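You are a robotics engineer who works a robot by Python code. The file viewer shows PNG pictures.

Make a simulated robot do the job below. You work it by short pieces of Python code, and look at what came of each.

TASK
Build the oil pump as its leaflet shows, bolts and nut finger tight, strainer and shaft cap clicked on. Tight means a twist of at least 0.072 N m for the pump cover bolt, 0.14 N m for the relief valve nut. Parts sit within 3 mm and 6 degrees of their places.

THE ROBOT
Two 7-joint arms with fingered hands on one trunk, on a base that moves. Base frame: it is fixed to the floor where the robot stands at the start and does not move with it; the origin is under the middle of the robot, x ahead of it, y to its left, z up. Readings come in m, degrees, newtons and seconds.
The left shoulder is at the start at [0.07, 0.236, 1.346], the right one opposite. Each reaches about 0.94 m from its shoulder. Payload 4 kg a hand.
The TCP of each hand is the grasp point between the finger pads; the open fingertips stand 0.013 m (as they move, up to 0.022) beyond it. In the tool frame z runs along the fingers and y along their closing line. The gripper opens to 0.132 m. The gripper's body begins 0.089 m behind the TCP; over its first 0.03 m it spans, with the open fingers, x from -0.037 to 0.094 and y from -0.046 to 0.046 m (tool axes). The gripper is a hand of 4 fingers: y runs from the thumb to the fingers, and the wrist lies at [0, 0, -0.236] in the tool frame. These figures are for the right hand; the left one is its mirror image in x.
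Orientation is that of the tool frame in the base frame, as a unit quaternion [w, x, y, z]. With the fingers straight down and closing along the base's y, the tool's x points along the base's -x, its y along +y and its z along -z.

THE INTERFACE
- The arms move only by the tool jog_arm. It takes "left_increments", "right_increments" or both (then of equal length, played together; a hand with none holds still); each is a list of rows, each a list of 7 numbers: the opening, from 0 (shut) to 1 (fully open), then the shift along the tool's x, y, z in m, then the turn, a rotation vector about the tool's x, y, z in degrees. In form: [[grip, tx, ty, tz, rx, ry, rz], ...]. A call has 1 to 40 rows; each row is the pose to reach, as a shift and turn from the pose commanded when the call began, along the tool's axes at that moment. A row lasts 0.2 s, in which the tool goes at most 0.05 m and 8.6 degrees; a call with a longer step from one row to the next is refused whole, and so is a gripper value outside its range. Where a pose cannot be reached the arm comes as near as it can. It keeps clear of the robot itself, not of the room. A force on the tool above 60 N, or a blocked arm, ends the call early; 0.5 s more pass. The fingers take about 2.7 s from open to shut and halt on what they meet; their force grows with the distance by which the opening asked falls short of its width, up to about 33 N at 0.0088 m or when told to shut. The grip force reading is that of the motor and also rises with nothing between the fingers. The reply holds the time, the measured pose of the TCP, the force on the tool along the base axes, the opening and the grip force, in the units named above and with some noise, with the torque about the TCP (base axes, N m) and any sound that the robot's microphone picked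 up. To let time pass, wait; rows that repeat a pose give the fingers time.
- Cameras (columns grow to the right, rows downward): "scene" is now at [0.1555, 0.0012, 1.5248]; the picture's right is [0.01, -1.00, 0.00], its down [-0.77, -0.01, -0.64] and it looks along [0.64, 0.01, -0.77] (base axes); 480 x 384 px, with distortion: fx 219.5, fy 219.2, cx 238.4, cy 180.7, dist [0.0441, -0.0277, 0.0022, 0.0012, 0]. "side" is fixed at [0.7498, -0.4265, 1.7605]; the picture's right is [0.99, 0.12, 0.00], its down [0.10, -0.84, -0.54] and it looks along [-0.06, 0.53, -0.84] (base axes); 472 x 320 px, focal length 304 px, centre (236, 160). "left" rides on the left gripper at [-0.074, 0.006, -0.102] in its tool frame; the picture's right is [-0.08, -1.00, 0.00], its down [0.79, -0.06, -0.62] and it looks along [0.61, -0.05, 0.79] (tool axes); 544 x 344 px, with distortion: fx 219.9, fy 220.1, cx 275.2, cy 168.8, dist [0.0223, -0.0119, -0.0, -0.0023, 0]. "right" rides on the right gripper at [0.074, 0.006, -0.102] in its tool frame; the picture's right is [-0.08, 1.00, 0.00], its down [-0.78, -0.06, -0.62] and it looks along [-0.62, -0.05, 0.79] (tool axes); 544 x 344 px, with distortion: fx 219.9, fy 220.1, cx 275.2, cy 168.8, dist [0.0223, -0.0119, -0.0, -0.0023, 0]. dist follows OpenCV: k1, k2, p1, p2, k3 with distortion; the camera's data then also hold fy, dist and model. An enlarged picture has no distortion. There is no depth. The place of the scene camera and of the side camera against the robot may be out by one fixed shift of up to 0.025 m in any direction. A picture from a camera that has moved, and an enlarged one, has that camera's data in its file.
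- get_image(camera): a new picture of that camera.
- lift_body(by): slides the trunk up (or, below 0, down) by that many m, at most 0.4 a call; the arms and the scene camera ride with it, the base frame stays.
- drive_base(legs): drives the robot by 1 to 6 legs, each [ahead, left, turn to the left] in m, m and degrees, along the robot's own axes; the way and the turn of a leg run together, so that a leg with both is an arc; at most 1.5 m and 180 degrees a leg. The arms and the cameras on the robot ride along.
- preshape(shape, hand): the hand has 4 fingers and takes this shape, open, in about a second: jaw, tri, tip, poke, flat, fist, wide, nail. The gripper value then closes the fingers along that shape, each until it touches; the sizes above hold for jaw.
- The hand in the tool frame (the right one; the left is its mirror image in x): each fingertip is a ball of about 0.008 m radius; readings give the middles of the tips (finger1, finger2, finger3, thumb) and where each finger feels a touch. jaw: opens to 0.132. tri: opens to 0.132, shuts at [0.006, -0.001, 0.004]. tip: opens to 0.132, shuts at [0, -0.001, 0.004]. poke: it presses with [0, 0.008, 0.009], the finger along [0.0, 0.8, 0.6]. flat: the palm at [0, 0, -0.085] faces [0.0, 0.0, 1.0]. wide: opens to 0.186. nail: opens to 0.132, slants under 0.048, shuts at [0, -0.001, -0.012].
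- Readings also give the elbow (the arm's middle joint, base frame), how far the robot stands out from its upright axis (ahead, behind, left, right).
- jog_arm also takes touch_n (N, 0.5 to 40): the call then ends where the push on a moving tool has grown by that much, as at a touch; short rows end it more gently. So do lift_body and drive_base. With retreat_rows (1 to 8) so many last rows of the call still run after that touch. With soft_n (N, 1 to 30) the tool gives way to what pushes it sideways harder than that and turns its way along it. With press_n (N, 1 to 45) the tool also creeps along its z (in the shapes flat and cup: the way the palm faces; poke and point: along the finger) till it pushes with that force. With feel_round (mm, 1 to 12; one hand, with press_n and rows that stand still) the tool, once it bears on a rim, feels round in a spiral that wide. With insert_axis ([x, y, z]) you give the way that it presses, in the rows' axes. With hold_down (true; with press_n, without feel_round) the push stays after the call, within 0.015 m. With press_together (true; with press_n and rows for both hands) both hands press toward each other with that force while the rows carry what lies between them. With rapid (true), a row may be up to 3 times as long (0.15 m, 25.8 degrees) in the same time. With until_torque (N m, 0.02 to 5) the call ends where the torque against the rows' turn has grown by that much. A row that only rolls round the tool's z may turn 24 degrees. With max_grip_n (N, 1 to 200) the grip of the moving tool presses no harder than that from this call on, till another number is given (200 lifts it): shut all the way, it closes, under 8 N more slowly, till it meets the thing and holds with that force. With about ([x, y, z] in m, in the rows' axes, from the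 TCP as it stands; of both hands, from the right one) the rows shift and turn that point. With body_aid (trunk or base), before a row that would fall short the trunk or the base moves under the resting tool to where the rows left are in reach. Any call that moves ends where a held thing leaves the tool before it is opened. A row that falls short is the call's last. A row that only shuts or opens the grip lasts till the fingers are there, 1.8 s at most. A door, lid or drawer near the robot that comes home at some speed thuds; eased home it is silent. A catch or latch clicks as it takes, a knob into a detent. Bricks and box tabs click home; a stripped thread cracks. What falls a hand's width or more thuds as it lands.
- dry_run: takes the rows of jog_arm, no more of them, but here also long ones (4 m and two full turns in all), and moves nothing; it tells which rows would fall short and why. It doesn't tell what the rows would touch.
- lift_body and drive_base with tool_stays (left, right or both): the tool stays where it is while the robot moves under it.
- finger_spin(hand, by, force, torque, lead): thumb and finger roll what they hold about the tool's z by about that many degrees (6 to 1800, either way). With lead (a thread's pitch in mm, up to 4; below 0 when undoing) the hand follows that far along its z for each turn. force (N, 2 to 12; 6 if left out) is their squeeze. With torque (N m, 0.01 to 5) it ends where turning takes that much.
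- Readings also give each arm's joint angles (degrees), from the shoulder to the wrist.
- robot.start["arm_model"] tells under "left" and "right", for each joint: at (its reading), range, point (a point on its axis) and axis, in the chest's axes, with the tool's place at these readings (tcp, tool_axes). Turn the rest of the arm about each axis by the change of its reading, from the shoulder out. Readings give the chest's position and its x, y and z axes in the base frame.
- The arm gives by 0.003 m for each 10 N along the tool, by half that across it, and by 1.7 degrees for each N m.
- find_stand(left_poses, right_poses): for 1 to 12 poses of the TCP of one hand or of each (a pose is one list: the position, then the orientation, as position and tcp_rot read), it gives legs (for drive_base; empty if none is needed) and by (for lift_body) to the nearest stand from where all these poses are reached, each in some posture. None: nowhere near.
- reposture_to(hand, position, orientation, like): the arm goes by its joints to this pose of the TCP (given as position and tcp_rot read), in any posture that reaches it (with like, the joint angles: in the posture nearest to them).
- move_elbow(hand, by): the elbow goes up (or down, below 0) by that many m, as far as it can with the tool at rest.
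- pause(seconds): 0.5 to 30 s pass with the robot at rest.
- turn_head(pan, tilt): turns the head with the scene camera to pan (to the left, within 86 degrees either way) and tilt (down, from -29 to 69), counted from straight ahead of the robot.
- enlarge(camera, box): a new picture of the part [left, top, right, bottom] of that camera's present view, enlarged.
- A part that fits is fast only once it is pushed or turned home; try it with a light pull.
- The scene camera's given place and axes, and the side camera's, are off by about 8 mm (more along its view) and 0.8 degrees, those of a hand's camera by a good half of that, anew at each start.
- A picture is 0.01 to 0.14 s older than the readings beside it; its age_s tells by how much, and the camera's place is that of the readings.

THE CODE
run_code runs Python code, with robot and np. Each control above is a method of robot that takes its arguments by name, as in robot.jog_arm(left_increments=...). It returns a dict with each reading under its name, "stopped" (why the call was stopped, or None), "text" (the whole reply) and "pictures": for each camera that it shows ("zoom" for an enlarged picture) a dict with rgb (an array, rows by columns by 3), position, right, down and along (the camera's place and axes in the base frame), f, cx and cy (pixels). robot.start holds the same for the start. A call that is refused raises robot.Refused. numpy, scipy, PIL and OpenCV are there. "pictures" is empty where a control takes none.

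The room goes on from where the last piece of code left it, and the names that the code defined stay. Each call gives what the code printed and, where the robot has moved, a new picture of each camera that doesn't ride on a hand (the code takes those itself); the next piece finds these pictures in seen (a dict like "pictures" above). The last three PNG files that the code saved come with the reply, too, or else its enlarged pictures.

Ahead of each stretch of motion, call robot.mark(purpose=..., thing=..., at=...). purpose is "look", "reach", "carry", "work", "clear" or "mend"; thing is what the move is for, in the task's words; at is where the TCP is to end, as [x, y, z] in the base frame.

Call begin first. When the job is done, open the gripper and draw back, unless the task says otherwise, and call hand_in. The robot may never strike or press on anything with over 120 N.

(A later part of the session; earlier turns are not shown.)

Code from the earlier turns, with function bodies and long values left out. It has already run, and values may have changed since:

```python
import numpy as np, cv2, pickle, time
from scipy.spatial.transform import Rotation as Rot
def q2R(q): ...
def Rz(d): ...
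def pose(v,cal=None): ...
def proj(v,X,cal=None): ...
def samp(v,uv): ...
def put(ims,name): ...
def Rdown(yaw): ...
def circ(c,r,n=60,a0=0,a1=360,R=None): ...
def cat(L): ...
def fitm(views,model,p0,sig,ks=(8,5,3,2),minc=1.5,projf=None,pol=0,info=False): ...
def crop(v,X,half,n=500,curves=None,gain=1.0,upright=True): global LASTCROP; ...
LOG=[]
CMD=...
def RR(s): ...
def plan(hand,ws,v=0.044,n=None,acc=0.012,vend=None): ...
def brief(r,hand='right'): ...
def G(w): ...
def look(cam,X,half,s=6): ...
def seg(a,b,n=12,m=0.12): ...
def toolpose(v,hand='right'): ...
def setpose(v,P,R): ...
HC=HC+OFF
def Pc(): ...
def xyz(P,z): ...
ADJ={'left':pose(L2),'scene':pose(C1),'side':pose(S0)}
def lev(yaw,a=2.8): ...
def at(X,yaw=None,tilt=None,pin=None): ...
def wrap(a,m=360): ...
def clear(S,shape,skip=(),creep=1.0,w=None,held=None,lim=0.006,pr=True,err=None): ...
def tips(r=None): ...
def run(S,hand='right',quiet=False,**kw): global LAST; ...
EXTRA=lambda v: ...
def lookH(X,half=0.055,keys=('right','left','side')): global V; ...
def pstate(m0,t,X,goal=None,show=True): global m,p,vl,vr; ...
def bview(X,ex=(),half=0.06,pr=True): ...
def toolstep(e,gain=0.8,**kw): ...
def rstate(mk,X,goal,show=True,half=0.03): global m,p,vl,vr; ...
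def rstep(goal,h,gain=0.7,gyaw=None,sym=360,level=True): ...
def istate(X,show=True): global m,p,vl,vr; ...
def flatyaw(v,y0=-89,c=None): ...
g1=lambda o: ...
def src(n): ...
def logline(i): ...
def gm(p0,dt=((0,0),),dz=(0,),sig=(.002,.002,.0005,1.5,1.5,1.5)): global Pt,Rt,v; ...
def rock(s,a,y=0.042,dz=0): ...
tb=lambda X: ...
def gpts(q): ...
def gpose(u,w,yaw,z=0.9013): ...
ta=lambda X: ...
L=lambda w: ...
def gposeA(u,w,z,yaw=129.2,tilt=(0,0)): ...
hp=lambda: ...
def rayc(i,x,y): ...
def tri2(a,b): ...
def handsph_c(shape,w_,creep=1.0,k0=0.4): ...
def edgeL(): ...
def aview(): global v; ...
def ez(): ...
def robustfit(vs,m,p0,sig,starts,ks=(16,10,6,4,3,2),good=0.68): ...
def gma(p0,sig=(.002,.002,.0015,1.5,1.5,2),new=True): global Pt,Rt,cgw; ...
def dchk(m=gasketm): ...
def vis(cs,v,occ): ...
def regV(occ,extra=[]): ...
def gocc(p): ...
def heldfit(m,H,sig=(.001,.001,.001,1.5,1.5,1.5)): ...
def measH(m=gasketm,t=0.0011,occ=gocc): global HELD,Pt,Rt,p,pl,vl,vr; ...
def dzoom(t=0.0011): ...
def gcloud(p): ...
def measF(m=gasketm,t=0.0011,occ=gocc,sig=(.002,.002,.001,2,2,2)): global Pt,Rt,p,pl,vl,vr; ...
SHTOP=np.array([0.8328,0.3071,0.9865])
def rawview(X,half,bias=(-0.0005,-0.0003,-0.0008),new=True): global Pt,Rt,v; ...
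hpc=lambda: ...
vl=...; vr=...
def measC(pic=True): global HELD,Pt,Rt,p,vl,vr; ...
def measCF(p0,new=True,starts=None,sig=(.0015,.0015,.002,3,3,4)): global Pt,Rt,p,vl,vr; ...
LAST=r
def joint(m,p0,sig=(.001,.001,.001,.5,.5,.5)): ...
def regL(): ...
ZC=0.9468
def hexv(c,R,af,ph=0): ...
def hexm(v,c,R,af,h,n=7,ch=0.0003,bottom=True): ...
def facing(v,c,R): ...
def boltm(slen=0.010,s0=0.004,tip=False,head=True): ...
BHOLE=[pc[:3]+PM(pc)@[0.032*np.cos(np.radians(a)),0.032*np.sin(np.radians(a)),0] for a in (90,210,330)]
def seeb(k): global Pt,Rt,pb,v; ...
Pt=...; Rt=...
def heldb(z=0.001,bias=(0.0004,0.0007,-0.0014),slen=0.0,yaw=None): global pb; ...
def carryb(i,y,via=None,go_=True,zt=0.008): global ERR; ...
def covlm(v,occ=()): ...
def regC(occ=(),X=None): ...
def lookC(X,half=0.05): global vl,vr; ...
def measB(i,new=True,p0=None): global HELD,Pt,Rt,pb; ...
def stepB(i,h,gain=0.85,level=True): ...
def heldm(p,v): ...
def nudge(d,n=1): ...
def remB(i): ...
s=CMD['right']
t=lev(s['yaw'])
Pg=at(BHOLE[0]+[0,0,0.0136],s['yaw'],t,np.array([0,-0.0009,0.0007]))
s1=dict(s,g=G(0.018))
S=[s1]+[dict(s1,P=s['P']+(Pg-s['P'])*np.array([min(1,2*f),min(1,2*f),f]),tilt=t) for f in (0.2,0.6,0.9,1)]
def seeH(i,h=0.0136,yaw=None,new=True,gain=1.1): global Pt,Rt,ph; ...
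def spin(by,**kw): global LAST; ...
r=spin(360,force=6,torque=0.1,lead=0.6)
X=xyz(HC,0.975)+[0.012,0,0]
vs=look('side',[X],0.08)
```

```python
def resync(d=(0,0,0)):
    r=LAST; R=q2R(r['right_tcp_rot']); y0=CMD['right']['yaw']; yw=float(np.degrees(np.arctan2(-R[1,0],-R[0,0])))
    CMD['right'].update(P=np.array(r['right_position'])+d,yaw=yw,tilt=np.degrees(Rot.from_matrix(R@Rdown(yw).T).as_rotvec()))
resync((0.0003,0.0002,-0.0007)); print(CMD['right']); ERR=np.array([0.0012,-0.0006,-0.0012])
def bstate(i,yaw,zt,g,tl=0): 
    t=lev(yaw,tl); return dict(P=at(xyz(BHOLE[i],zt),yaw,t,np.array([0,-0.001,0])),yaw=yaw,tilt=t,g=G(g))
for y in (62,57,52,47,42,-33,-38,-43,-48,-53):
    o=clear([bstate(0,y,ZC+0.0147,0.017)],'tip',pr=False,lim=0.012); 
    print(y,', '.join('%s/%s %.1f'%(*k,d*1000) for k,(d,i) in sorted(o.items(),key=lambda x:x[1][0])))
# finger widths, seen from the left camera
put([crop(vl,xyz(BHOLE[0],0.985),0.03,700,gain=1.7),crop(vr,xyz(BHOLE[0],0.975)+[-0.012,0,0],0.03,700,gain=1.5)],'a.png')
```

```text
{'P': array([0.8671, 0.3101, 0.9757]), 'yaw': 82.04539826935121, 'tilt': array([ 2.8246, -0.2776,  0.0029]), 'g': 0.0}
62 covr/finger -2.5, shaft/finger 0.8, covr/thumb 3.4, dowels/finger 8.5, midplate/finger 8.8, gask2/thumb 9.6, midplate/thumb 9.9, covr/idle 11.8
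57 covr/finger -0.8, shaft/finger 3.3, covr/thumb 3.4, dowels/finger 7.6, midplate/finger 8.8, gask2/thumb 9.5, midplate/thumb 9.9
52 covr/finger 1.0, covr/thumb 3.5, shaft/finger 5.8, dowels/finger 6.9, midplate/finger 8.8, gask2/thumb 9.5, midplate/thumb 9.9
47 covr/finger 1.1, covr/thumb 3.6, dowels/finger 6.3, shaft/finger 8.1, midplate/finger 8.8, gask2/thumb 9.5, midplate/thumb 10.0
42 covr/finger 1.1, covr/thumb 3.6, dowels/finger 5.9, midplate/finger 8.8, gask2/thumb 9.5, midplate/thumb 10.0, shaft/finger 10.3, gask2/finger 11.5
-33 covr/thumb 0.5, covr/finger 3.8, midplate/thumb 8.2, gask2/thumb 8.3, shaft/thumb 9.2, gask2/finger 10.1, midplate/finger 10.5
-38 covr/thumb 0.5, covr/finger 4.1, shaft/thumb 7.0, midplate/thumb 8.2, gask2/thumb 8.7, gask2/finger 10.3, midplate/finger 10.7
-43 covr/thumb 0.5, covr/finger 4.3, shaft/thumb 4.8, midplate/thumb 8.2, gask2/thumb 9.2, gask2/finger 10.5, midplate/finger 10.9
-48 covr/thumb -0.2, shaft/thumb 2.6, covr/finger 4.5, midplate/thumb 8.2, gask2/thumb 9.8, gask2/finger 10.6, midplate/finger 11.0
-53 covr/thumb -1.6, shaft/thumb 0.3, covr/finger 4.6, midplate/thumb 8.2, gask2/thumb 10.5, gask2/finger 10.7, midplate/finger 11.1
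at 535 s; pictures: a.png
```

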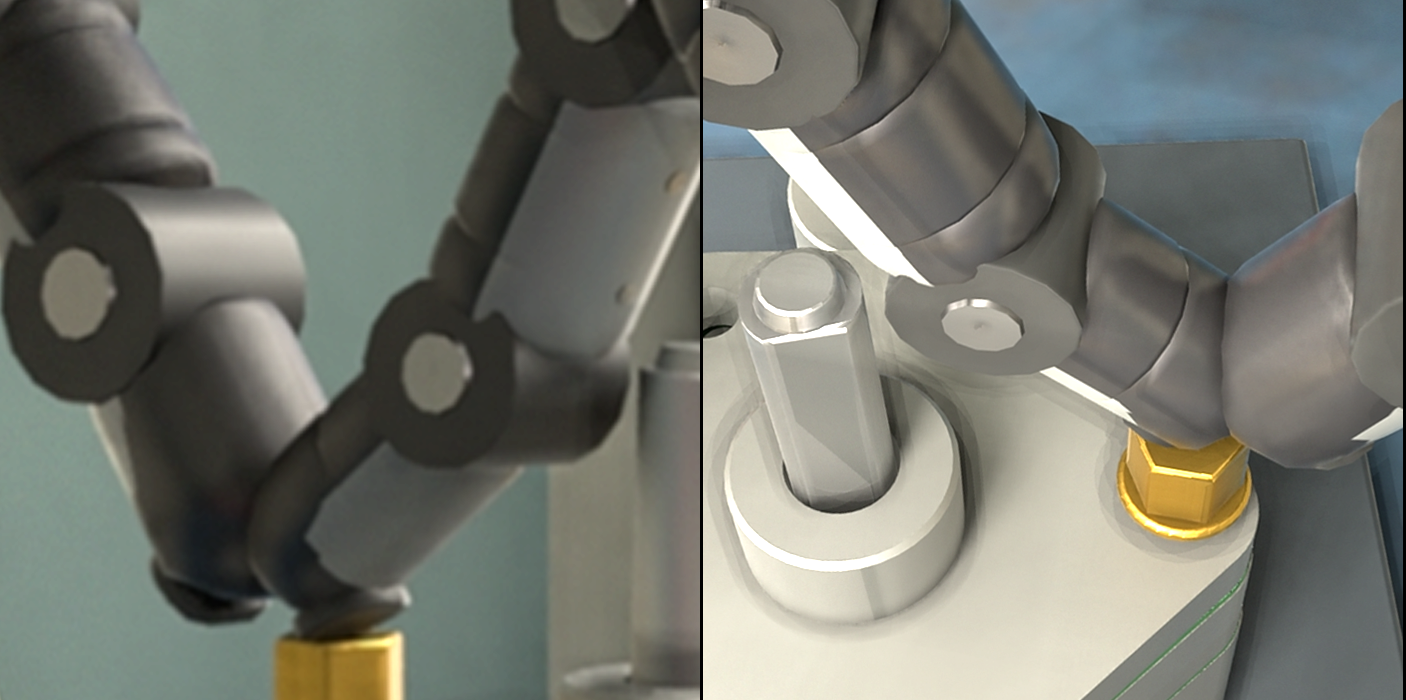

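```python
s=CMD['right']; w=bstate(0,49,ZC+0.015,0.016)
robot.mark(purpose='mend',thing='pump cover bolt 1',at=list(map(float,w['P'])))
ws=[dict(P=s['P']+[0,0,0.004],yaw=76,b=0.003),dict(P=xyz(w['P'],s['P'][2]+0.003),yaw=54,tilt=np.zeros(3),g=G(0.008),b=0.004),dict(P=xyz(w['P'],s['P'][2]-0.001),yaw=49,g=G(0.016),b=0.003),w]
S=plan('right',ws,v=0.04,acc=0.006); print([(round(x['yaw']),round(x['P'][2],4),round(x['g']*132)) for x in S])
S=S[:-2]+[dict(S[-2],P=xyz(S[-2]['P'],0.973),yaw=49,g=G(0.016))]+[dict(w,P=w['P']+[0,0,d]) for d in (0.006,0.002,0)]
print([(round(x['yaw']),round(x['P'][2],4),round(x['g']*132)) for x in S]); o=clear(S,'tip',lim=0.004)
```

```text
[(81, np.float64(0.9761), 0), (80, np.float64(0.9772), 0), (77, np.float64(0.9791), 0), (73, np.float64(0.9796), 1), (68, np.float64(0.9793), 3), (61, np.float64(0.979), 5), (56, np.float64(0.9788), 7), (52, np.float64(0.9772), 11), (49, np.float64(0.9745), 16), (49, np.float64(0.9659), 16), (49, np.float64(0.963), 16)]
[(81, np.float64(0.9761), 0), (80, np.float64(0.9772), 0), (77, np.float64(0.9791), 0), (73, np.float64(0.9796), 1), (68, np.float64(0.9793), 3), (61, np.float64(0.979), 5), (56, np.float64(0.9788), 7), (52, np.float64(0.9772), 11), (49, np.float64(0.9745), 16), (49, np.float64(0.973), 16), (49, np.float64(0.969), 16), (49, np.float64(0.965), 16), (49, np.float64(0.963), 16)]
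clearance: shaft/finger -4.3 @0.2, covr/finger 1.4 @13.0, covr/thumb 3.5 @13.0 | rows 13
at 535 s; pictures: none, as the robot has not moved
```

```python
r=run(S,max_grip_n=8); seeH(0)
def headh(i,h0,pr=True):
    """height of a standing bolt's top over the cover, from the left camera; hex yaw from the right one"""
    def m(p,v):
        c=BHOLE[i]+[p[0],p[1],p[2]]; a=facing(v,c,np.eye(3))
        return cat([circ(c-[0,0,0.0100],0.0061,20,a-60,a+60),circ(c,0.0052,16,a+180-55,a+180+55)])
    best=max((fitm([vl],m,[0,0,h0+d],(.0003,.0003,.002),(6,4,3,2)) for d in (-.001,-.0005,0,.0005,.001)),key=lambda x:x[1][0][0]); h=best[0][2]
    def mh(p,v):
        Vt=hexv(BHOLE[i]+[p[0],p[1],h-0.0002],Rz(p[2]),0.0100); return cat([seg(Vt[k],Vt[k+1],9,.12) for k in range(6)])
    b2=max((fitm([vr],mh,[0,0,y],(.001,.001,12),(12,8,5,3,2)) for y in (0,15,30,45)),key=lambda x:x[1][0][0])
    X=BHOLE[i]+[0,0,0.008]; put([crop(vr,X,0.022,600,[mh(b2[0],vr)],gain=1.1),crop(vl,X,0.022,600,[m(best[0],vl),circ(BHOLE[i],.00345,24)],gain=1.5)],'a.png')
    Pt,Rt=toolpose(vr); e=(BHOLE[i]+[b2[0][0],b2[0][1],h]-Pt)@Rt
    print('height %.2f'%(h*1000),best[1],'hex %.1f'%(b2[0][2]%60),'off',np.round(b2[0][:2]*1000,2),b2[1],'top in tool',np.round(e*1000,2)); return h,b2[0][2]%60,e
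hb=headh(0,0.0136)
```

```text
t538.0 right pos [0.8608 0.311  0.9639] d [-1.6  0.7  0.9] yaw 48.9 tilt [-0.   0.4] F [-0.2, -0.7, 0.8] T [-0.01, -0.04, 0.03] w 0.0152 gf 0.2 q [ 101   -6 -123   59  -65   26   19]  
   | right joints allow a turn about the tool's z of: [160.0, -210.0]
reg [(0.2, 0.8)] [(0.65, 0.34)] ERR [ 0.1  0.4 -0.8] vs reading [ 1.7 -0.3 -1.7]
head top in tool [-0.03 -2.49  1.79]
height 13.46 [(0.44, 0.36)] hex 16.1 off [0.86 0.68] [(0.78, 0.19)] top in tool [-1.11 -2.68  1.92]
at 538 s; pictures: scene, side, a.png
```

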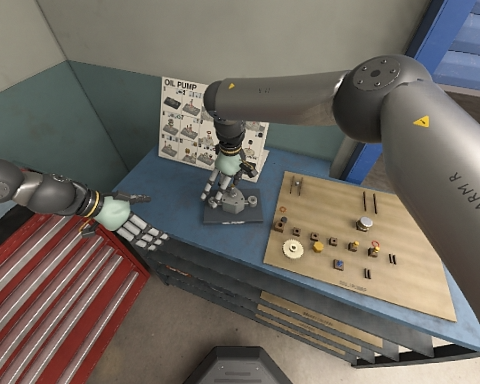

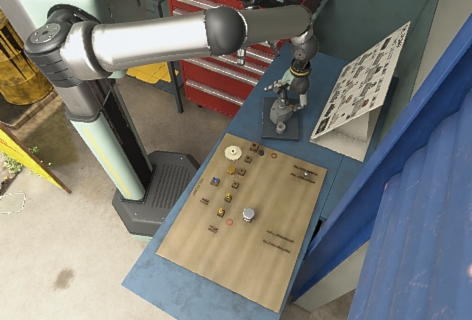

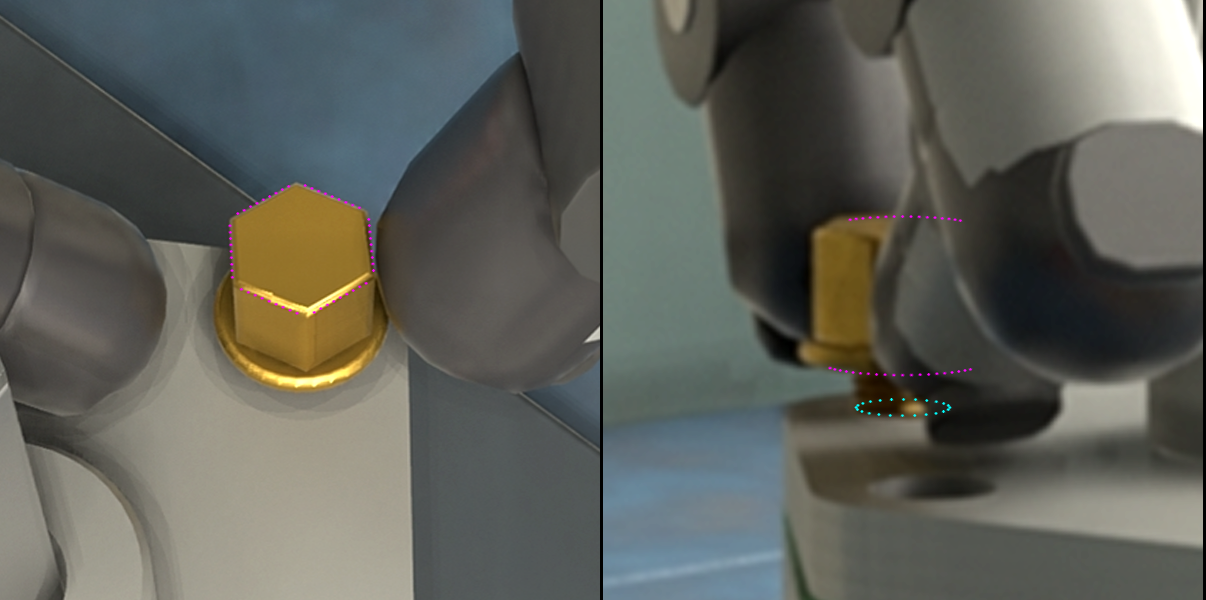

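```python
def ramp(a,b,mx=23.5):
    n=int(np.ceil(abs(b-a)/mx-1e-9)); 
    while True:
        w=np.minimum(1,np.minimum(np.arange(n)+0.62,n-np.arange(n)-0.38)); w=w/w.sum()*abs(b-a)
        if w.max()<=mx: break
        n+=1
    return list(a+np.sign(b-a)*np.cumsum(w))
def strokes(n,y0,y1,wo=0.016,wc=0.006,dz=0,about=(0,-0.001,0),**kw):
    """n clockwise strokes from yaw y0 to y1, each ending open"""
    global LAST
    s=CMD['right']; ys=s['yaw']; rows=[]; y=ys
    for k in range(n):
        if abs(y-y0)>0.5: rows+=[[G(wo),0,0,dz*k,0,0,ys-a] for a in ramp(y,y0)]
        rows+=[[G(wc),0,0,dz*k,0,0,ys-y0]]+[[G(wc),0,0,dz*k,0,0,ys-a] for a in ramp(y0,y1)]+[[G(wo),0,0,dz*k,0,0,ys-y1]]; y=y1
    rows=[[float(x) for x in q] for q in rows]
    r=robot.jog_arm(right_increments=rows,about=list(about),**kw); LAST=r
    R0=RR(s); c=s['P']+R0@about; yn=y1
    if r['stopped']: print('STOPPED'); resync()
    else:
        Rn=R0@Rz(ys-y1); CMD['right']=dict(P=c+R0[:,2]*dz*(n-1)-Rn@about,yaw=y1,tilt=np.degrees(Rot.from_matrix(Rn@Rdown(y1).T).as_rotvec()),g=G(wo))
    LOG.append(('right',dict(CMD['right']),r)); brief(r); return r
robot.mark(purpose='work',thing='pump cover bolt 1',at=list(map(float,Pc())))
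r=strokes(2,49,-44,max_grip_n=8); seeH(0); hb=headh(0,0.0132)
```

```text
t545.1 right pos [0.8622 0.3109 0.9644] d [-1.7  0.5  1.4] yaw -44.3 tilt [ 0. -0.] F [-0.5, -0.8, -0.6] T [0.02, 0.01, 0.0] w 0.0157 gf 0.1 q [  97   -5 -114   56  -72   19  106]  
   | right joints allow a turn about the tool's z of: [70.0, -300.0]
reg [(0.4, 0.4)] [(0.74, 0.23)] ERR [-0.   0.9 -0.1] vs reading [ 1.7  0.3 -1.5]
head top in tool [-1.9  -1.18  2.47]
height 13.20 [(0.53, 0.2)] hex 54.4 off [0.23 0.22] [(0.63, 0.39)] top in tool [-1.9  -0.86  2.87]
at 545 s; pictures: scene, side, a.png
```

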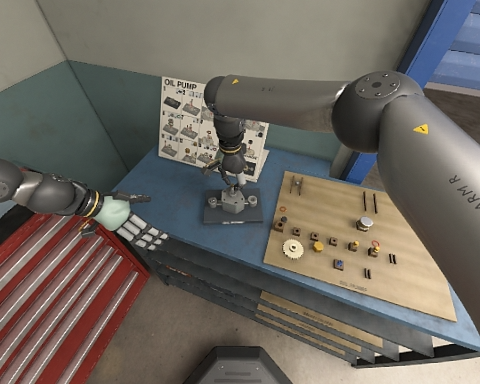

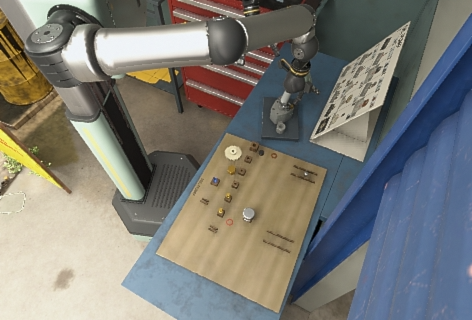

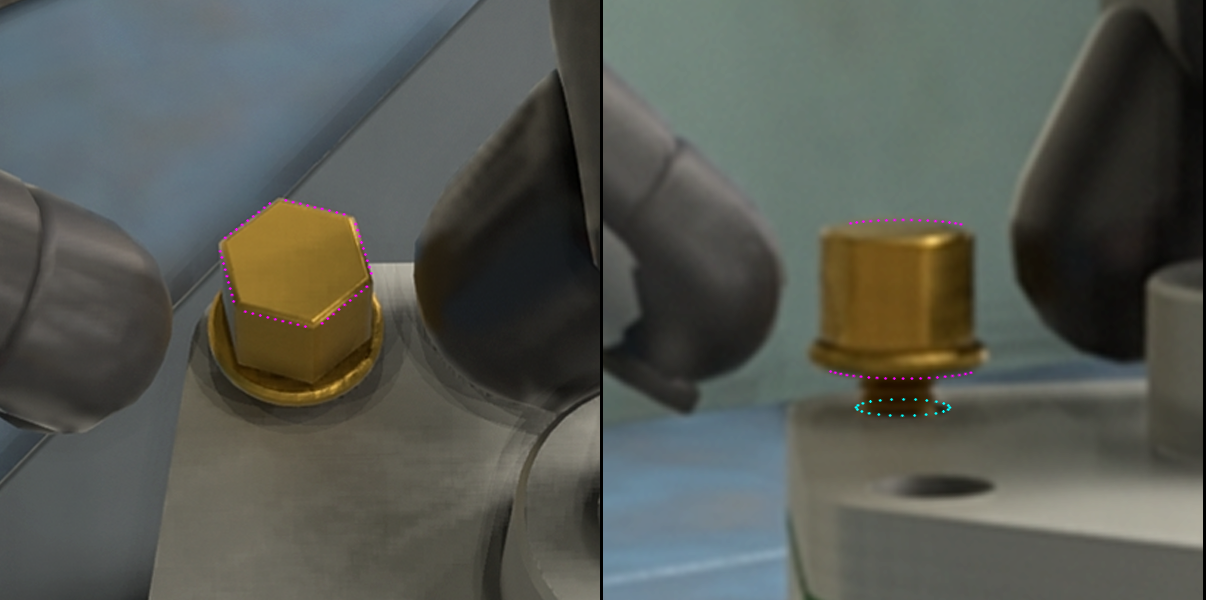

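```python
def strokes(n,y0,y1,wo=0.016,wc=0.006,shift=(0,0,0),about=(0,-0.001,0),dz=0,**kw):
    """n clockwise strokes from yaw y0 to y1, each ending open; shift (base axes) is taken up in the first row"""
    global LAST
    s=CMD['right']; ys=s['yaw']; rows=[]; y=ys; R0=RR(s); t=list(R0.T@np.asarray(shift,float))
    for k in range(n):
        if k and dz: t=[t[0],t[1],t[2]+dz]
        if abs(y-y0)>0.5:
            if (k==0 and np.linalg.norm(shift)>0) or (k and dz): y=y+np.clip(y0-y,-8,8); rows+=[[G(wo),*t,0,0,ys-y]]
            if abs(y-y0)>0.5: rows+=[[G(wo),*t,0,0,ys-a] for a in ramp(y,y0)]
        elif k==0 and np.linalg.norm(shift)>0: rows+=[[G(wo),*t,0,0,ys-y0]]
        rows+=[[G(wc),*t,0,0,ys-y0]]+[[G(wc),*t,0,0,ys-a] for a in ramp(y0,y1)]+[[G(wo),*t,0,0,ys-y1]]; y=y1
    rows=[[float(x) for x in q] for q in rows]
    r=robot.jog_arm(right_increments=rows,about=list(about),**kw); LAST=r
    c=s['P']+R0@about+R0@t
    if r['stopped']: print('STOPPED'); resync()
    else:
        Rn=R0@Rz(ys-y1); CMD['right']=dict(P=c-Rn@about,yaw=y1,tilt=np.degrees(Rot.from_matrix(Rn@Rdown(y1).T).as_rotvec()),g=G(wo))
    LOG.append(('right',dict(CMD['right']),r)); brief(r); return r
r=strokes(3,49,-43,shift=(0.0008,-0.0008,0)); seeH(0); hb=headh(0,0.0124)
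```

```text
t557.4 right pos [0.8628 0.3097 0.964 ] d [-1.9  0.1  1. ] yaw -43.1 tilt [-0.1  0.3] F [-0.4, -0.8, 0.0] T [0.04, -0.02, 0.0] w 0.0137 gf 0.1 q [  96   -5 -115   54  -73   20  104]  
   | right joints allow a turn about the tool's z of: [70.0, -300.0]
reg [(0.38, 0.38)] [(0.69, 0.3)] ERR [0.9 1.2 0.1] vs reading [ 2.7  1.1 -0.9]
head top in tool [-0.34 -2.05  2.69]
height 11.40 [(0.58, 0.44)] hex 46.4 off [ 0.81 -0.43] [(0.72, 0.19)] top in tool [-1.23 -1.8   4.88]
at 557 s; pictures: scene, side, a.png
```

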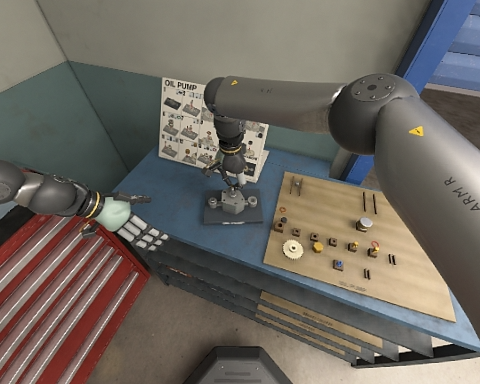

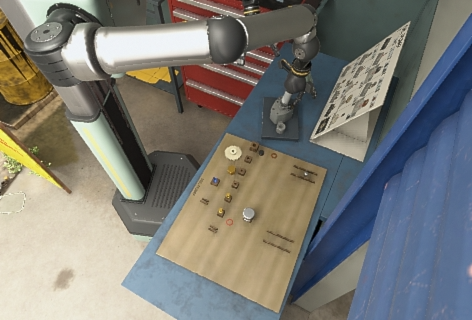

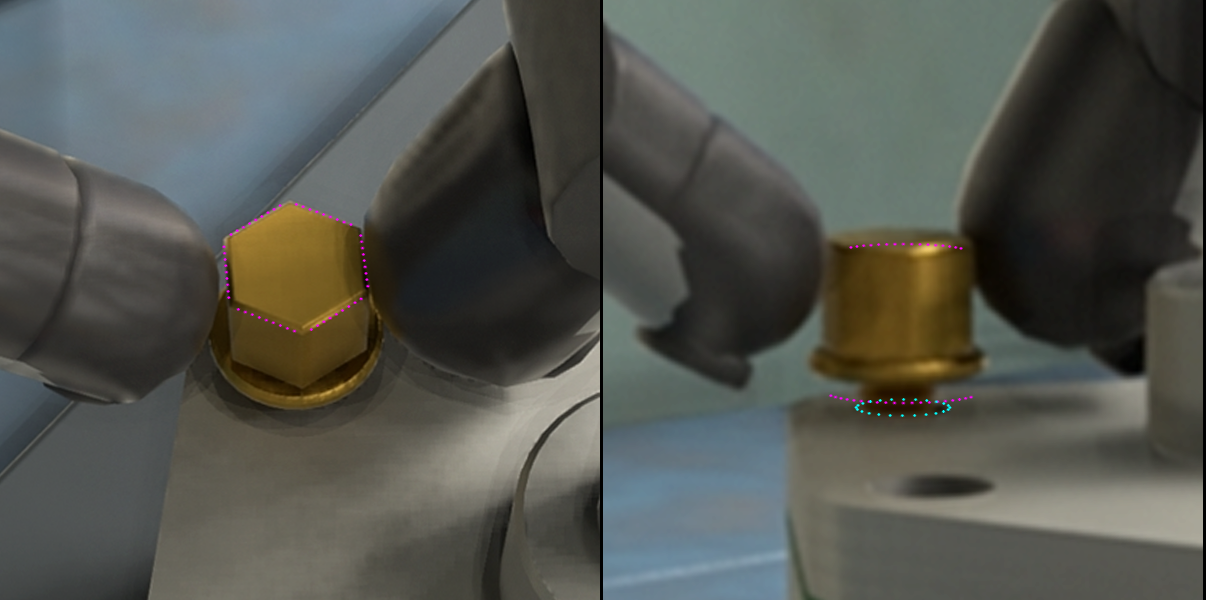

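```python
def toph(i,h0=0.012):
    """height of the head's top from its far edge against the background, left camera"""
    P,_=pose(vl); c=BHOLE[i]; d=xyz(P-c,0); d/=np.linalg.norm(d); t=np.array([-d[1],d[0],0]); zs=np.arange(0.007,0.017,0.00005)
    Gd=c-d*0.0052+zs[:,None,None]*np.array([0,0,1.])+np.linspace(-.002,.002,9)[None,:,None]*t
    a=samp(vl,proj(vl,Gd)).astype(float).mean(1); y=(a[:,0]-a[:,2])/(a.sum(1)+20); lo,hi=np.median(y[-25:]),np.median(y[:40])
    k=np.where(y>lo+0.4*(hi-lo))[0].max(); return zs[k]
def wiggle(n,ym,amp=31,wo=0.016,wc=0.006,shift=(0,0,0),about=(0,-0.001,0),**kw):
    """n flowing clockwise strokes about yaw ym; ends open at ym-amp"""
    global LAST
    s=CMD['right']; ys=s['yaw']; y=ys; R0=RR(s); t=list(R0.T@np.asarray(shift,float)); rows=[]; a=amp
    def row(w,y): rows.append([float(x) for x in (G(w),*t,0,0,ys-y)])
    if np.linalg.norm(shift)>0: y=y+np.clip(ym+a-3-y,-8,8); row(wo,y)
    if abs(ym+a-3-y)>0.5:
        for q in ramp(y,ym+a-3): row(wo,q)
    for k in range(n):
        if k:
            for q in (-11.7,11.7,a-3): row(wo,ym+q)
        row(wc,ym+a)
        for q in (11.7,-11.7,3-a): row(wc,ym+q)
        row(wo,ym-a)
    r=robot.jog_arm(right_increments=rows,about=list(about),**kw); LAST=r; c=s['P']+R0@about+R0@t; y1=ym-a
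    if r['stopped']: print('STOPPED'); resync()
    else: Rn=R0@Rz(ys-y1); CMD['right']=dict(P=c-Rn@about,yaw=y1,tilt=np.degrees(Rot.from_matrix(Rn@Rdown(y1).T).as_rotvec()),g=G(wo))
    LOG.append(('right',dict(CMD['right']),r)); brief(r); return r
def headh(i,new=True):
    global Pt,Rt
    if new: lookC(BHOLE[i]+[0,0,0.012],0.045); regC()
    h=toph(i); Pt,Rt=toolpose(vr)
    def mh(p,v):
        Vt=hexv(BHOLE[i]+[p[0],p[1],h-0.0002],Rz(p[2]),0.0100); return cat([seg(Vt[k],Vt[k+1],9,.12) for k in range(6)])
    b2=max((fitm([vr],mh,[0,0,y],(.001,.001,12),(12,8,5,3,2)) for y in (0,15,30,45)),key=lambda x:x[1][0][0])
    X=BHOLE[i]+[0,0,0.008]; put([crop(vr,X,0.022,600,[mh(b2[0],vr)],gain=1.1),crop(vl,X,0.022,600,[circ(BHOLE[i]+[0,0,h],.0052,24),circ(BHOLE[i],.00345,24)],gain=1.5)],'a.png')
    e=(BHOLE[i]+[b2[0][0],b2[0][1],h]-Pt)@Rt
    print('height %.2f'%(h*1000),'hex %.1f'%(b2[0][2]%60),'vs pads %.0f'%wrap(b2[0][2]-CMD['right']['yaw']-90,60),b2[1],'top in tool',np.round(e*1000,2)); return h,b2[0][2]%60,e
hb=headh(0,False)
r=wiggle(4,2,shift=(0,-0.0008,-0.0005)); hb=headh(0)
```

```text
height 12.05 hex 46.8 vs pads -0 [(0.69, 0.2)] top in tool [-0.8  -1.76  4.24]
t564.6 right pos [0.863  0.31   0.9636] d [-1.5  1.1  1.1] yaw -29.3 tilt [0.1 0.2] F [0.3, 0.4, -0.5] T [-0.03, 0.01, 0.0] w 0.0122 gf 0.1 q [  96   -5 -114   54  -73   20   90]  
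   | right joints allow a turn about the tool's z of: [90.0, -290.0]
reg [(0.33, 0.44)] [(0.69, 0.21)] ERR [ 0.2  1.5 -0.7] vs reading [ 1.7  0.4 -1.8]
height 11.75 hex 59.7 vs pads -1 [(0.57, 0.32)] top in tool [-0.91 -1.05  3.2 ]
at 565 s; pictures: scene, side, a.png
```

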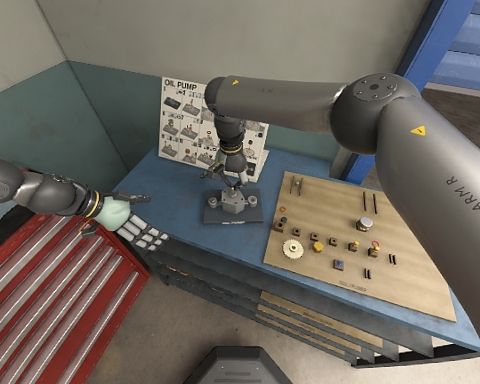

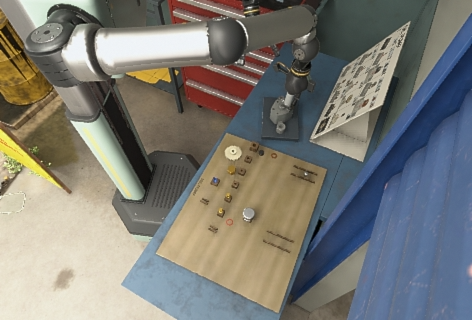

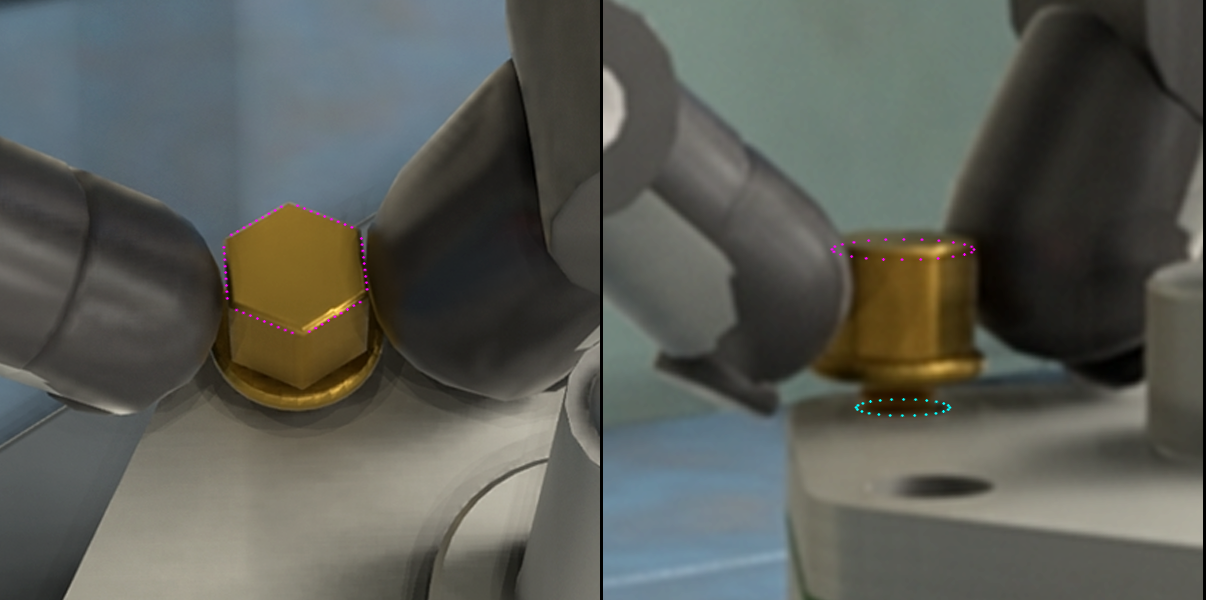

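```python
def ramp(a,b,mx=23.5):
    n=int(np.ceil(abs(b-a)/mx-1e-9)); L=abs(b-a)
    w=np.full(n,L/n) if n<3 else np.r_[0,np.full(n-2,min(mx,L/(n-0.8))),0]
    if n>=3: w[0]=w[-1]=(L-w.sum())/2
    return list(a+np.sign(b-a)*np.cumsum(w))
_toph=toph
def toph(i): return _toph(i)+0.00055
r=strokes(5,33,-29,wo=0.0155,wc=0.0065); hb=headh(0)
```

```text
t580.7 right pos [0.8629 0.3102 0.9637] d [-1.6  1.3  1.2] yaw -29.3 tilt [0.  0.1] F [0.5, 0.9, 0.3] T [-0.01, -0.01, -0.02] w 0.0161 gf 0.1 q [  96   -5 -114   54  -73   18   90]  
   | right joints allow a turn about the tool's z of: [90.0, -290.0]
reg [(0.37, 0.4)] [(0.69, 0.22)] ERR [ 0.1  1.7 -0.7] vs reading [ 1.7  0.4 -1.9]
height 11.55 hex 8.2 vs pads 7 [(0.59, 0.25)] top in tool [-0.56 -1.2   3.47]
at 581 s; pictures: scene, side, a.png
```

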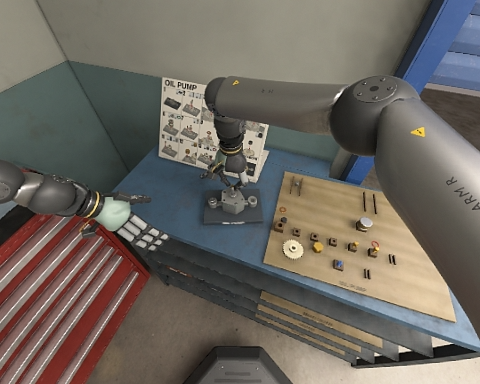

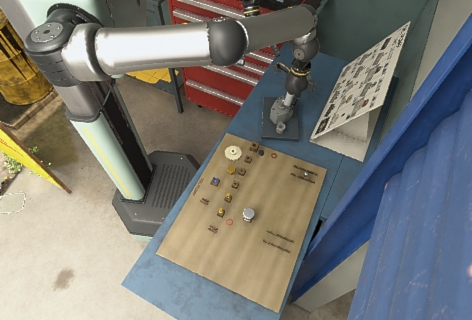

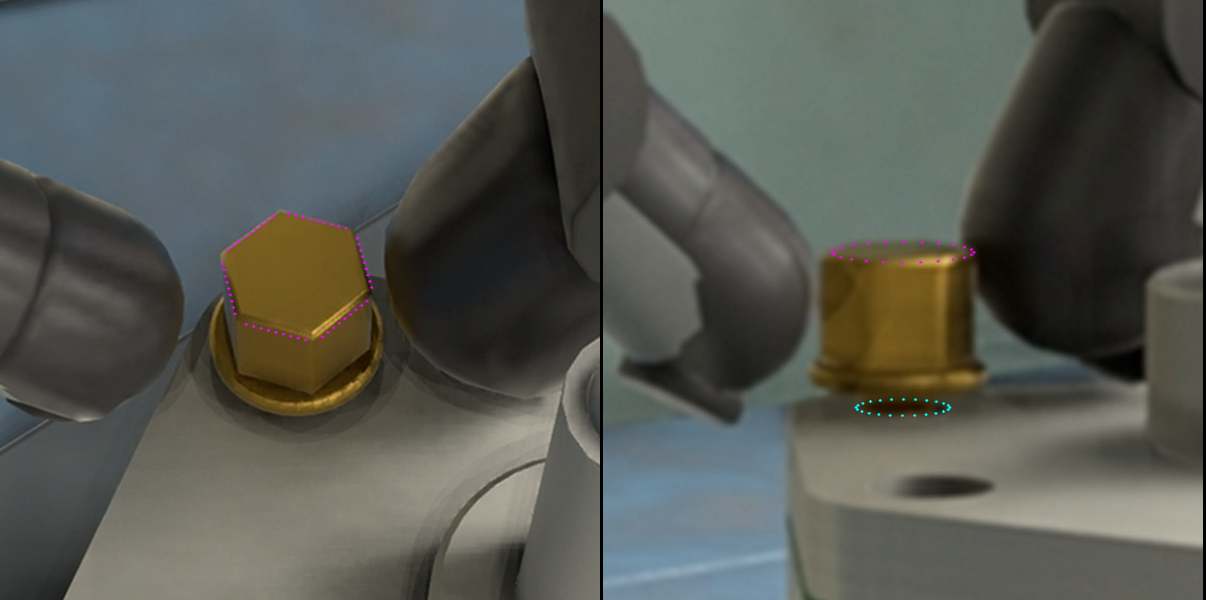

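```python
r=strokes(5,33,-29,wo=0.0155,wc=0.0065); hb=headh(0)
if hb[0]>0.0104 and not r['stopped']:
    r=strokes(int(np.clip((hb[0]-0.0100)/0.000167,1,4)),33,-29,wo=0.0155,wc=0.0065,shift=(0,0,-0.0005)); hb=headh(0)
```

```text
t596.8 right pos [0.8635 0.3084 0.9641] d [-1.  -0.5  1.6] yaw -29.3 tilt [-0.1  0.3] F [-0.5, -0.6, -0.2] T [-0.03, 0.0, 0.0] w 0.0142 gf 0.1 q [  97   -5 -115   55  -72   20   91]  
   | right joints allow a turn about the tool's z of: [90.0, -290.0]
reg [(0.37, 0.36)] [(0.73, 0.31)] ERR [0.5 0.5 0.2] vs reading [ 1.5  1.  -1.4]
height 10.75 hex 20.3 vs pads 19 [(0.63, 0.35)] top in tool [ 0.09 -0.23  5.2 ]
t610.3 right pos [0.8642 0.3082 0.9639] d [-0.3 -0.7  1.9] yaw -29.3 tilt [-0.1  0.1] F [-0.1, 0.8, 0.1] T [0.05, -0.03, -0.04] w 0.0168 gf 0.1 q [  96   -5 -114   55  -73   19   90]  
   | right joints allow a turn about the tool's z of: [90.0, -290.0]
reg [(0.36, 0.49)] [(0.69, 0.3)] ERR [ 1.1  0.  -0. ] vs reading [ 1.3  0.7 -1.9]
height 10.35 hex 0.9 vs pads -0 [(0.52, 0.49)] top in tool [ 0.68 -0.11  4.82]
at 610 s; pictures: scene, side, a.png
```

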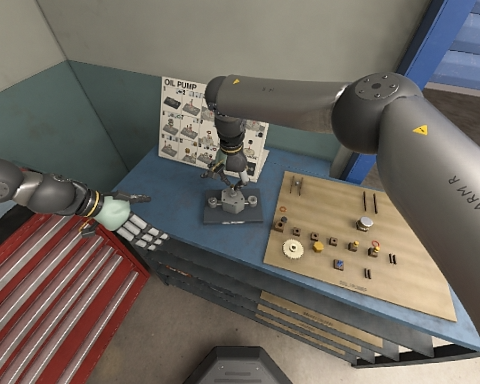

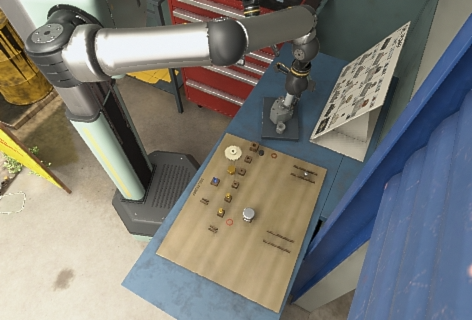

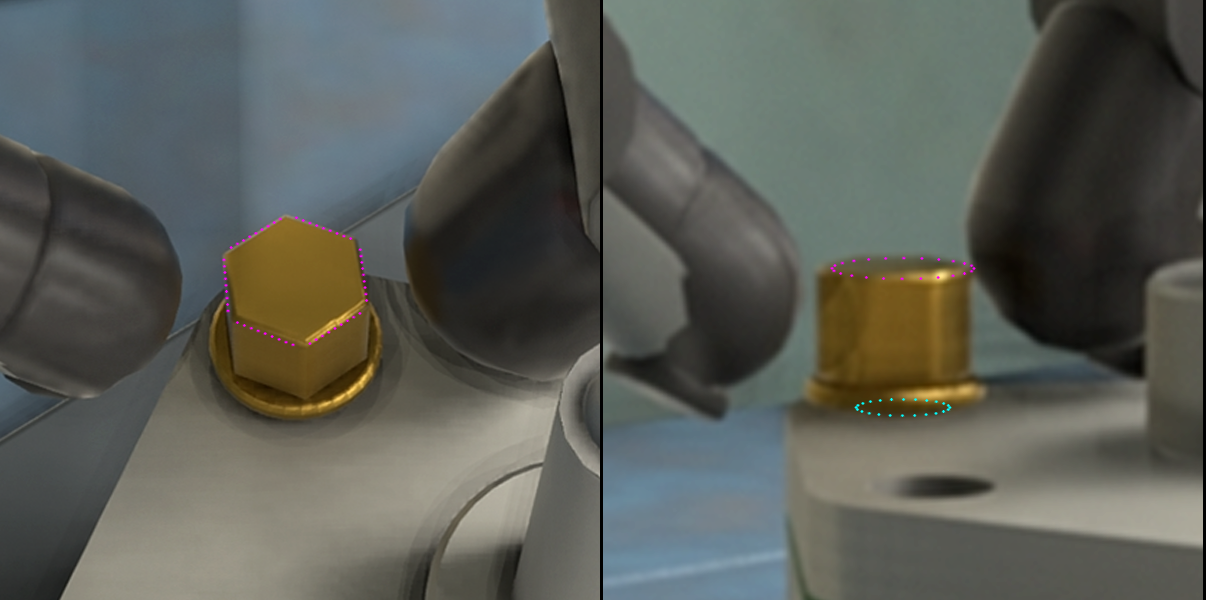

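```python
r=strokes(3,33,-29,wo=0.0155,wc=0.0065,shift=(-0.0003,0.0003,-0.0015)); hb=headh(0)
def gapview(i,name='b.png'):
    vv=look('left',[BHOLE[i]+[0,0,0.005]],0.012); setpose(vv,*ADJ['left']); vv['adj']=vl['adj'].copy(); X=BHOLE[i]+[0,0,0.005]
    put([crop(vv,X,0.011,600,gain=2.2),crop(vv,X,0.011,600,[circ(BHOLE[i],.0061,40),circ(BHOLE[i]+[0,0,0.01],.0052,40)],gain=2.2)],name)
gapview(0)
```

```text
t619.8 right pos [0.862  0.3084 0.9627] d [-2.2 -0.8  2.2] yaw -29.5 tilt [0.1 0.1] F [-0.1, -0.1, 3.1] T [-0.06, 0.02, 0.01] w 0.0164 gf 0.1 q [  95   -4 -112   54  -74   17   90]  
   | right joints allow a turn about the tool's z of: [90.0, -290.0]
reg [(0.34, 0.44)] [(0.65, 0.26)] ERR [ 0.8 -0.2  0.9] vs reading [ 2.9  0.6 -1.3]
height 10.00 hex 14.2 vs pads 13 [(0.7, 0.49)] top in tool [0.22 0.19 4.64]
at 620 s; pictures: scene, side, a.png, b.png
```

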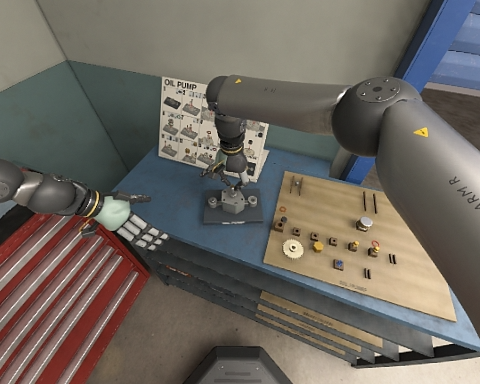

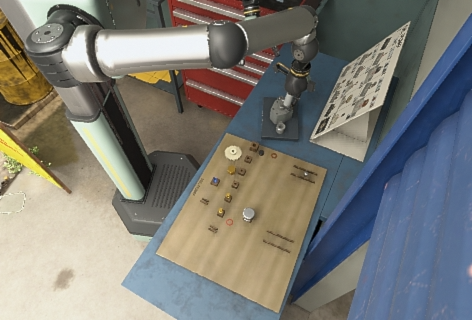

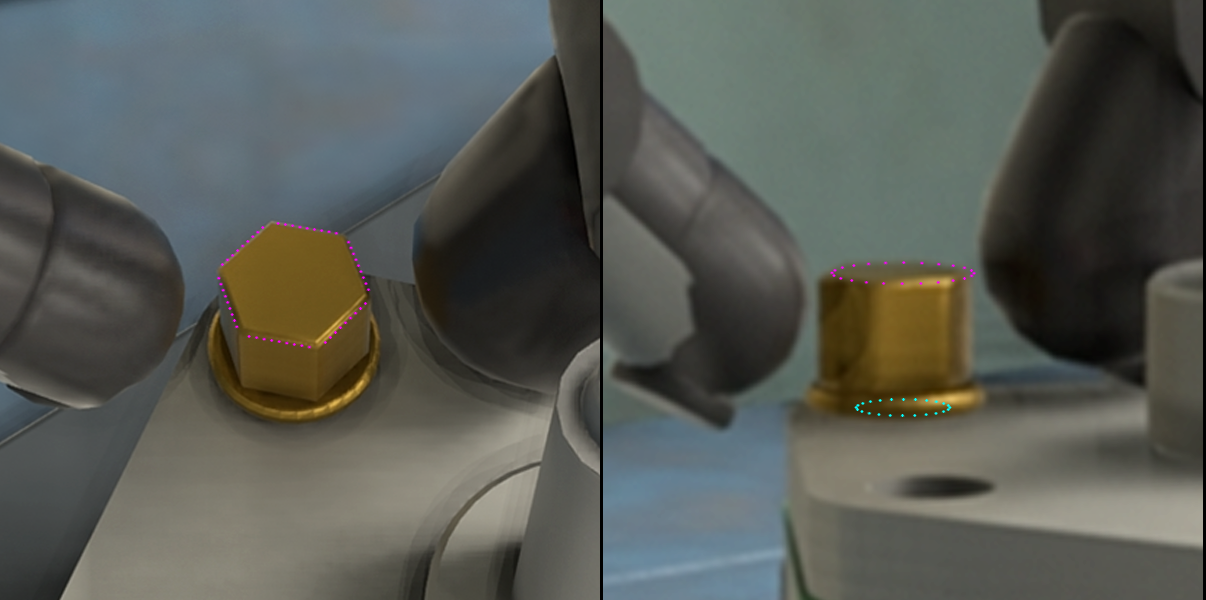

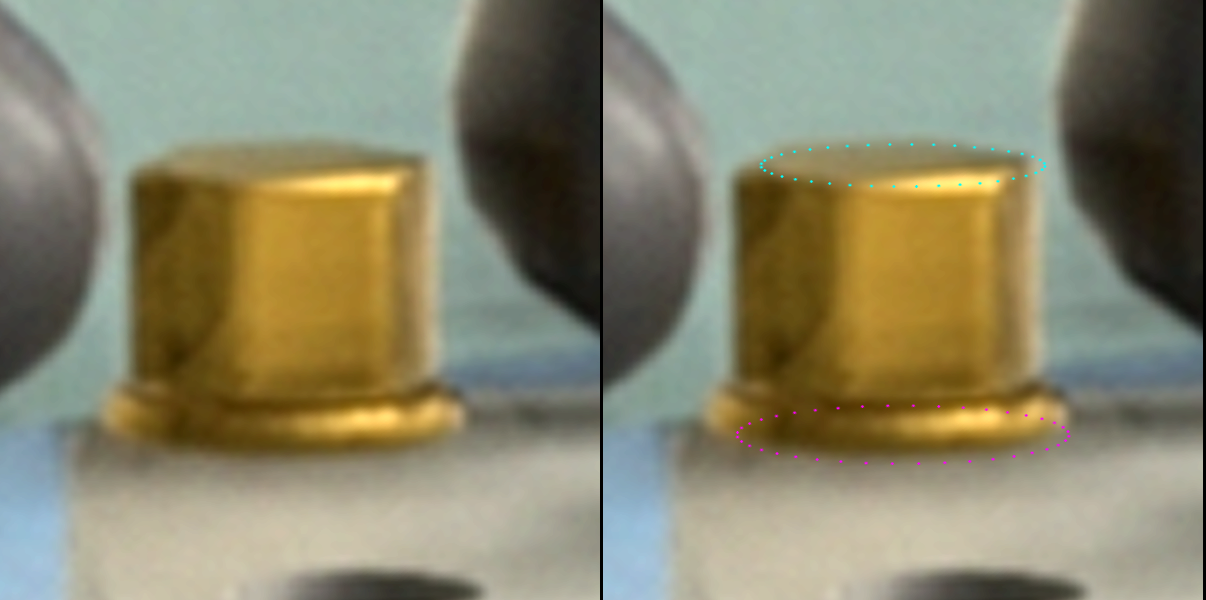

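```python
def tq(n=12,hand='right'):
    A=[]
    for i in range(n):
        q=robot.get_image(camera='side')
        if hand+'_ft_torque' not in q: print(list(q.keys())); return
        A.append(q[hand+'_ft_force']+q[hand+'_ft_torque']+[q['time_s'],q[hand+'_grip_width'],q[hand+'_grip_force']])
    A=np.array(A); print('F',A[:,:3].mean(0).round(2),'T',A[:,3:6].mean(0).round(3),'sd',A[:,:6].std(0).round(3),'t',A[[0,-1],6],'w',A[[0,-1],7],'gf',A[[0,-1],8]); return A
A=tq(8)
```

```text
['stopped', 'text', 'taken', 'pictures']
at 620 s; pictures: none, as the robot has not moved
```

```python
def roll(ys,w,about=(0,-0.001,0),shift=(0,0,0),**kw):
    """rows that roll the tool about its z to the yaws ys with openings w"""
    global LAST
    s=CMD['right']; R0=RR(s); t=R0.T@np.asarray(shift,float); w=np.broadcast_to(w,len(ys))
    r=robot.jog_arm(right_increments=[[float(x) for x in (G(a),*t,0,0,s['yaw']-y)] for y,a in zip(ys,w)],about=list(about),**kw); LAST=r
    c=s['P']+R0@about+R0@t; y1=ys[-1]
    if r['stopped']: R=q2R(r['right_tcp_rot']); y1=y1+wrap(np.degrees(np.arctan2(-R[1,0],-R[0,0]))-y1)
    Rn=R0@Rz(s['yaw']-y1); CMD['right']=dict(P=c-Rn@about,yaw=float(y1),tilt=np.degrees(Rot.from_matrix(Rn@Rdown(y1).T).as_rotvec()),g=G(w[-1]))
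    LOG.append(('right',dict(CMD['right']),r)); brief(r); return r
ys=ramp(-29,44); r=roll(ys+[44],[0.0155]*len(ys)+[0.004],max_grip_n=15); tips()
r=roll(list(np.arange(40,-33,-6.)),0.004,until_torque=0.12); tips(); hb=headh(0)
```

```text
t622.1 right pos [0.8612 0.3096 0.9634] d [-1.8  0.5  2.9] yaw 43.8 tilt [-0.1  0.3] F [0.6, 0.1, 0.3] T [0.01, -0.02, -0.02] w 0.0071 gf 12.5 q [ 102   -6 -126   60  -62   28   26]  
   | right_touch: [-, [0.0, 0.0042, 0.0039], -, [0.0007, -0.0053, 0.0035]]
   | right joints allow a turn about the tool's z of: [160.0, -210.0]
tips [[95.6, -6.1], [8.6, 4.0], [93.3, -4.0], [-10.7, 1.5]]
t625.2 right pos [0.8627 0.3104 0.9649] d [-1.5  1.2  4.4] yaw -32.4 tilt [-0.1  0.4] F [-0.8, -1.2, 18.2] T [-0.09, 0.0, 0.02] w 0.004 gf 4.9 q [  96   -5 -114   53  -74   19   92]  
   | right joints allow a turn about the tool's z of: [80.0, -290.0]
tips [[89.7, -1.7], [6.0, 3.2], [87.5, -2.3], [-8.9, 1.7]]
reg [(0.38, 0.38)] [(0.63, 0.23)] ERR [0.7 2.1 3.5] vs reading [ 2.2  0.9 -0.9]
height 9.40 hex 59.2 vs pads 1 [(0.13, 0.25)] top in tool [-0.77 -2.02  7.84]
at 625 s; pictures: scene, side, a.png
```

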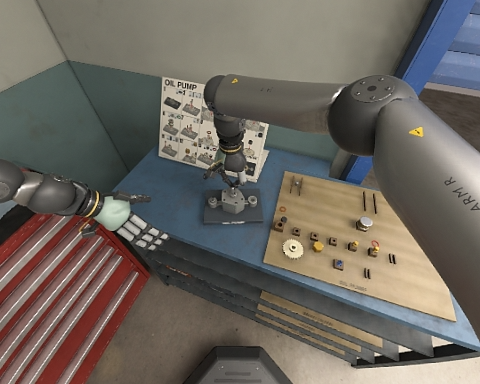

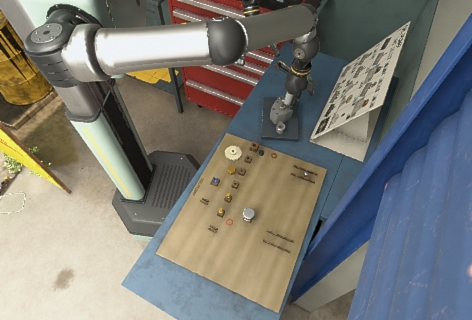

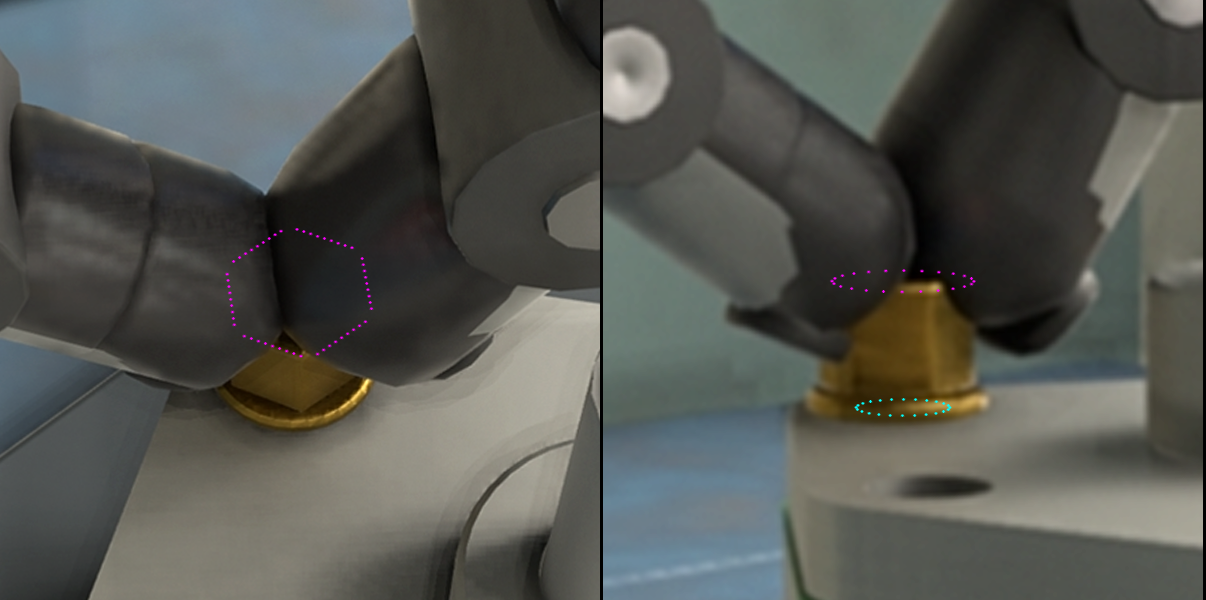

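```python
ys=ramp(-32,38); r=roll([-32]+ys,0.0155); hb=headh(0); gapview(0)
```

```text
t627.8 right pos [0.8619 0.3091 0.9628] d [-1.2 -0.   2.3] yaw 37.9 tilt [-0.1  0.3] F [-0.6, -0.9, 1.0] T [0.01, -0.05, 0.05] w 0.0167 gf 0.0 q [ 103   -7 -128   60  -60   30   34]  
   | right joints allow a turn about the tool's z of: [150.0, -220.0]
reg [(0.25, 0.45)] [(0.63, 0.17)] ERR [-0.1  0.2  0.8] vs reading [ 1.   0.2 -1.5]
height 17.55 hex 37.5 vs pads 30 [(0.09, 0.3)] top in tool [ 0.27 -2.39 -3.01]
at 628 s; pictures: scene, side, a.png, b.png
```

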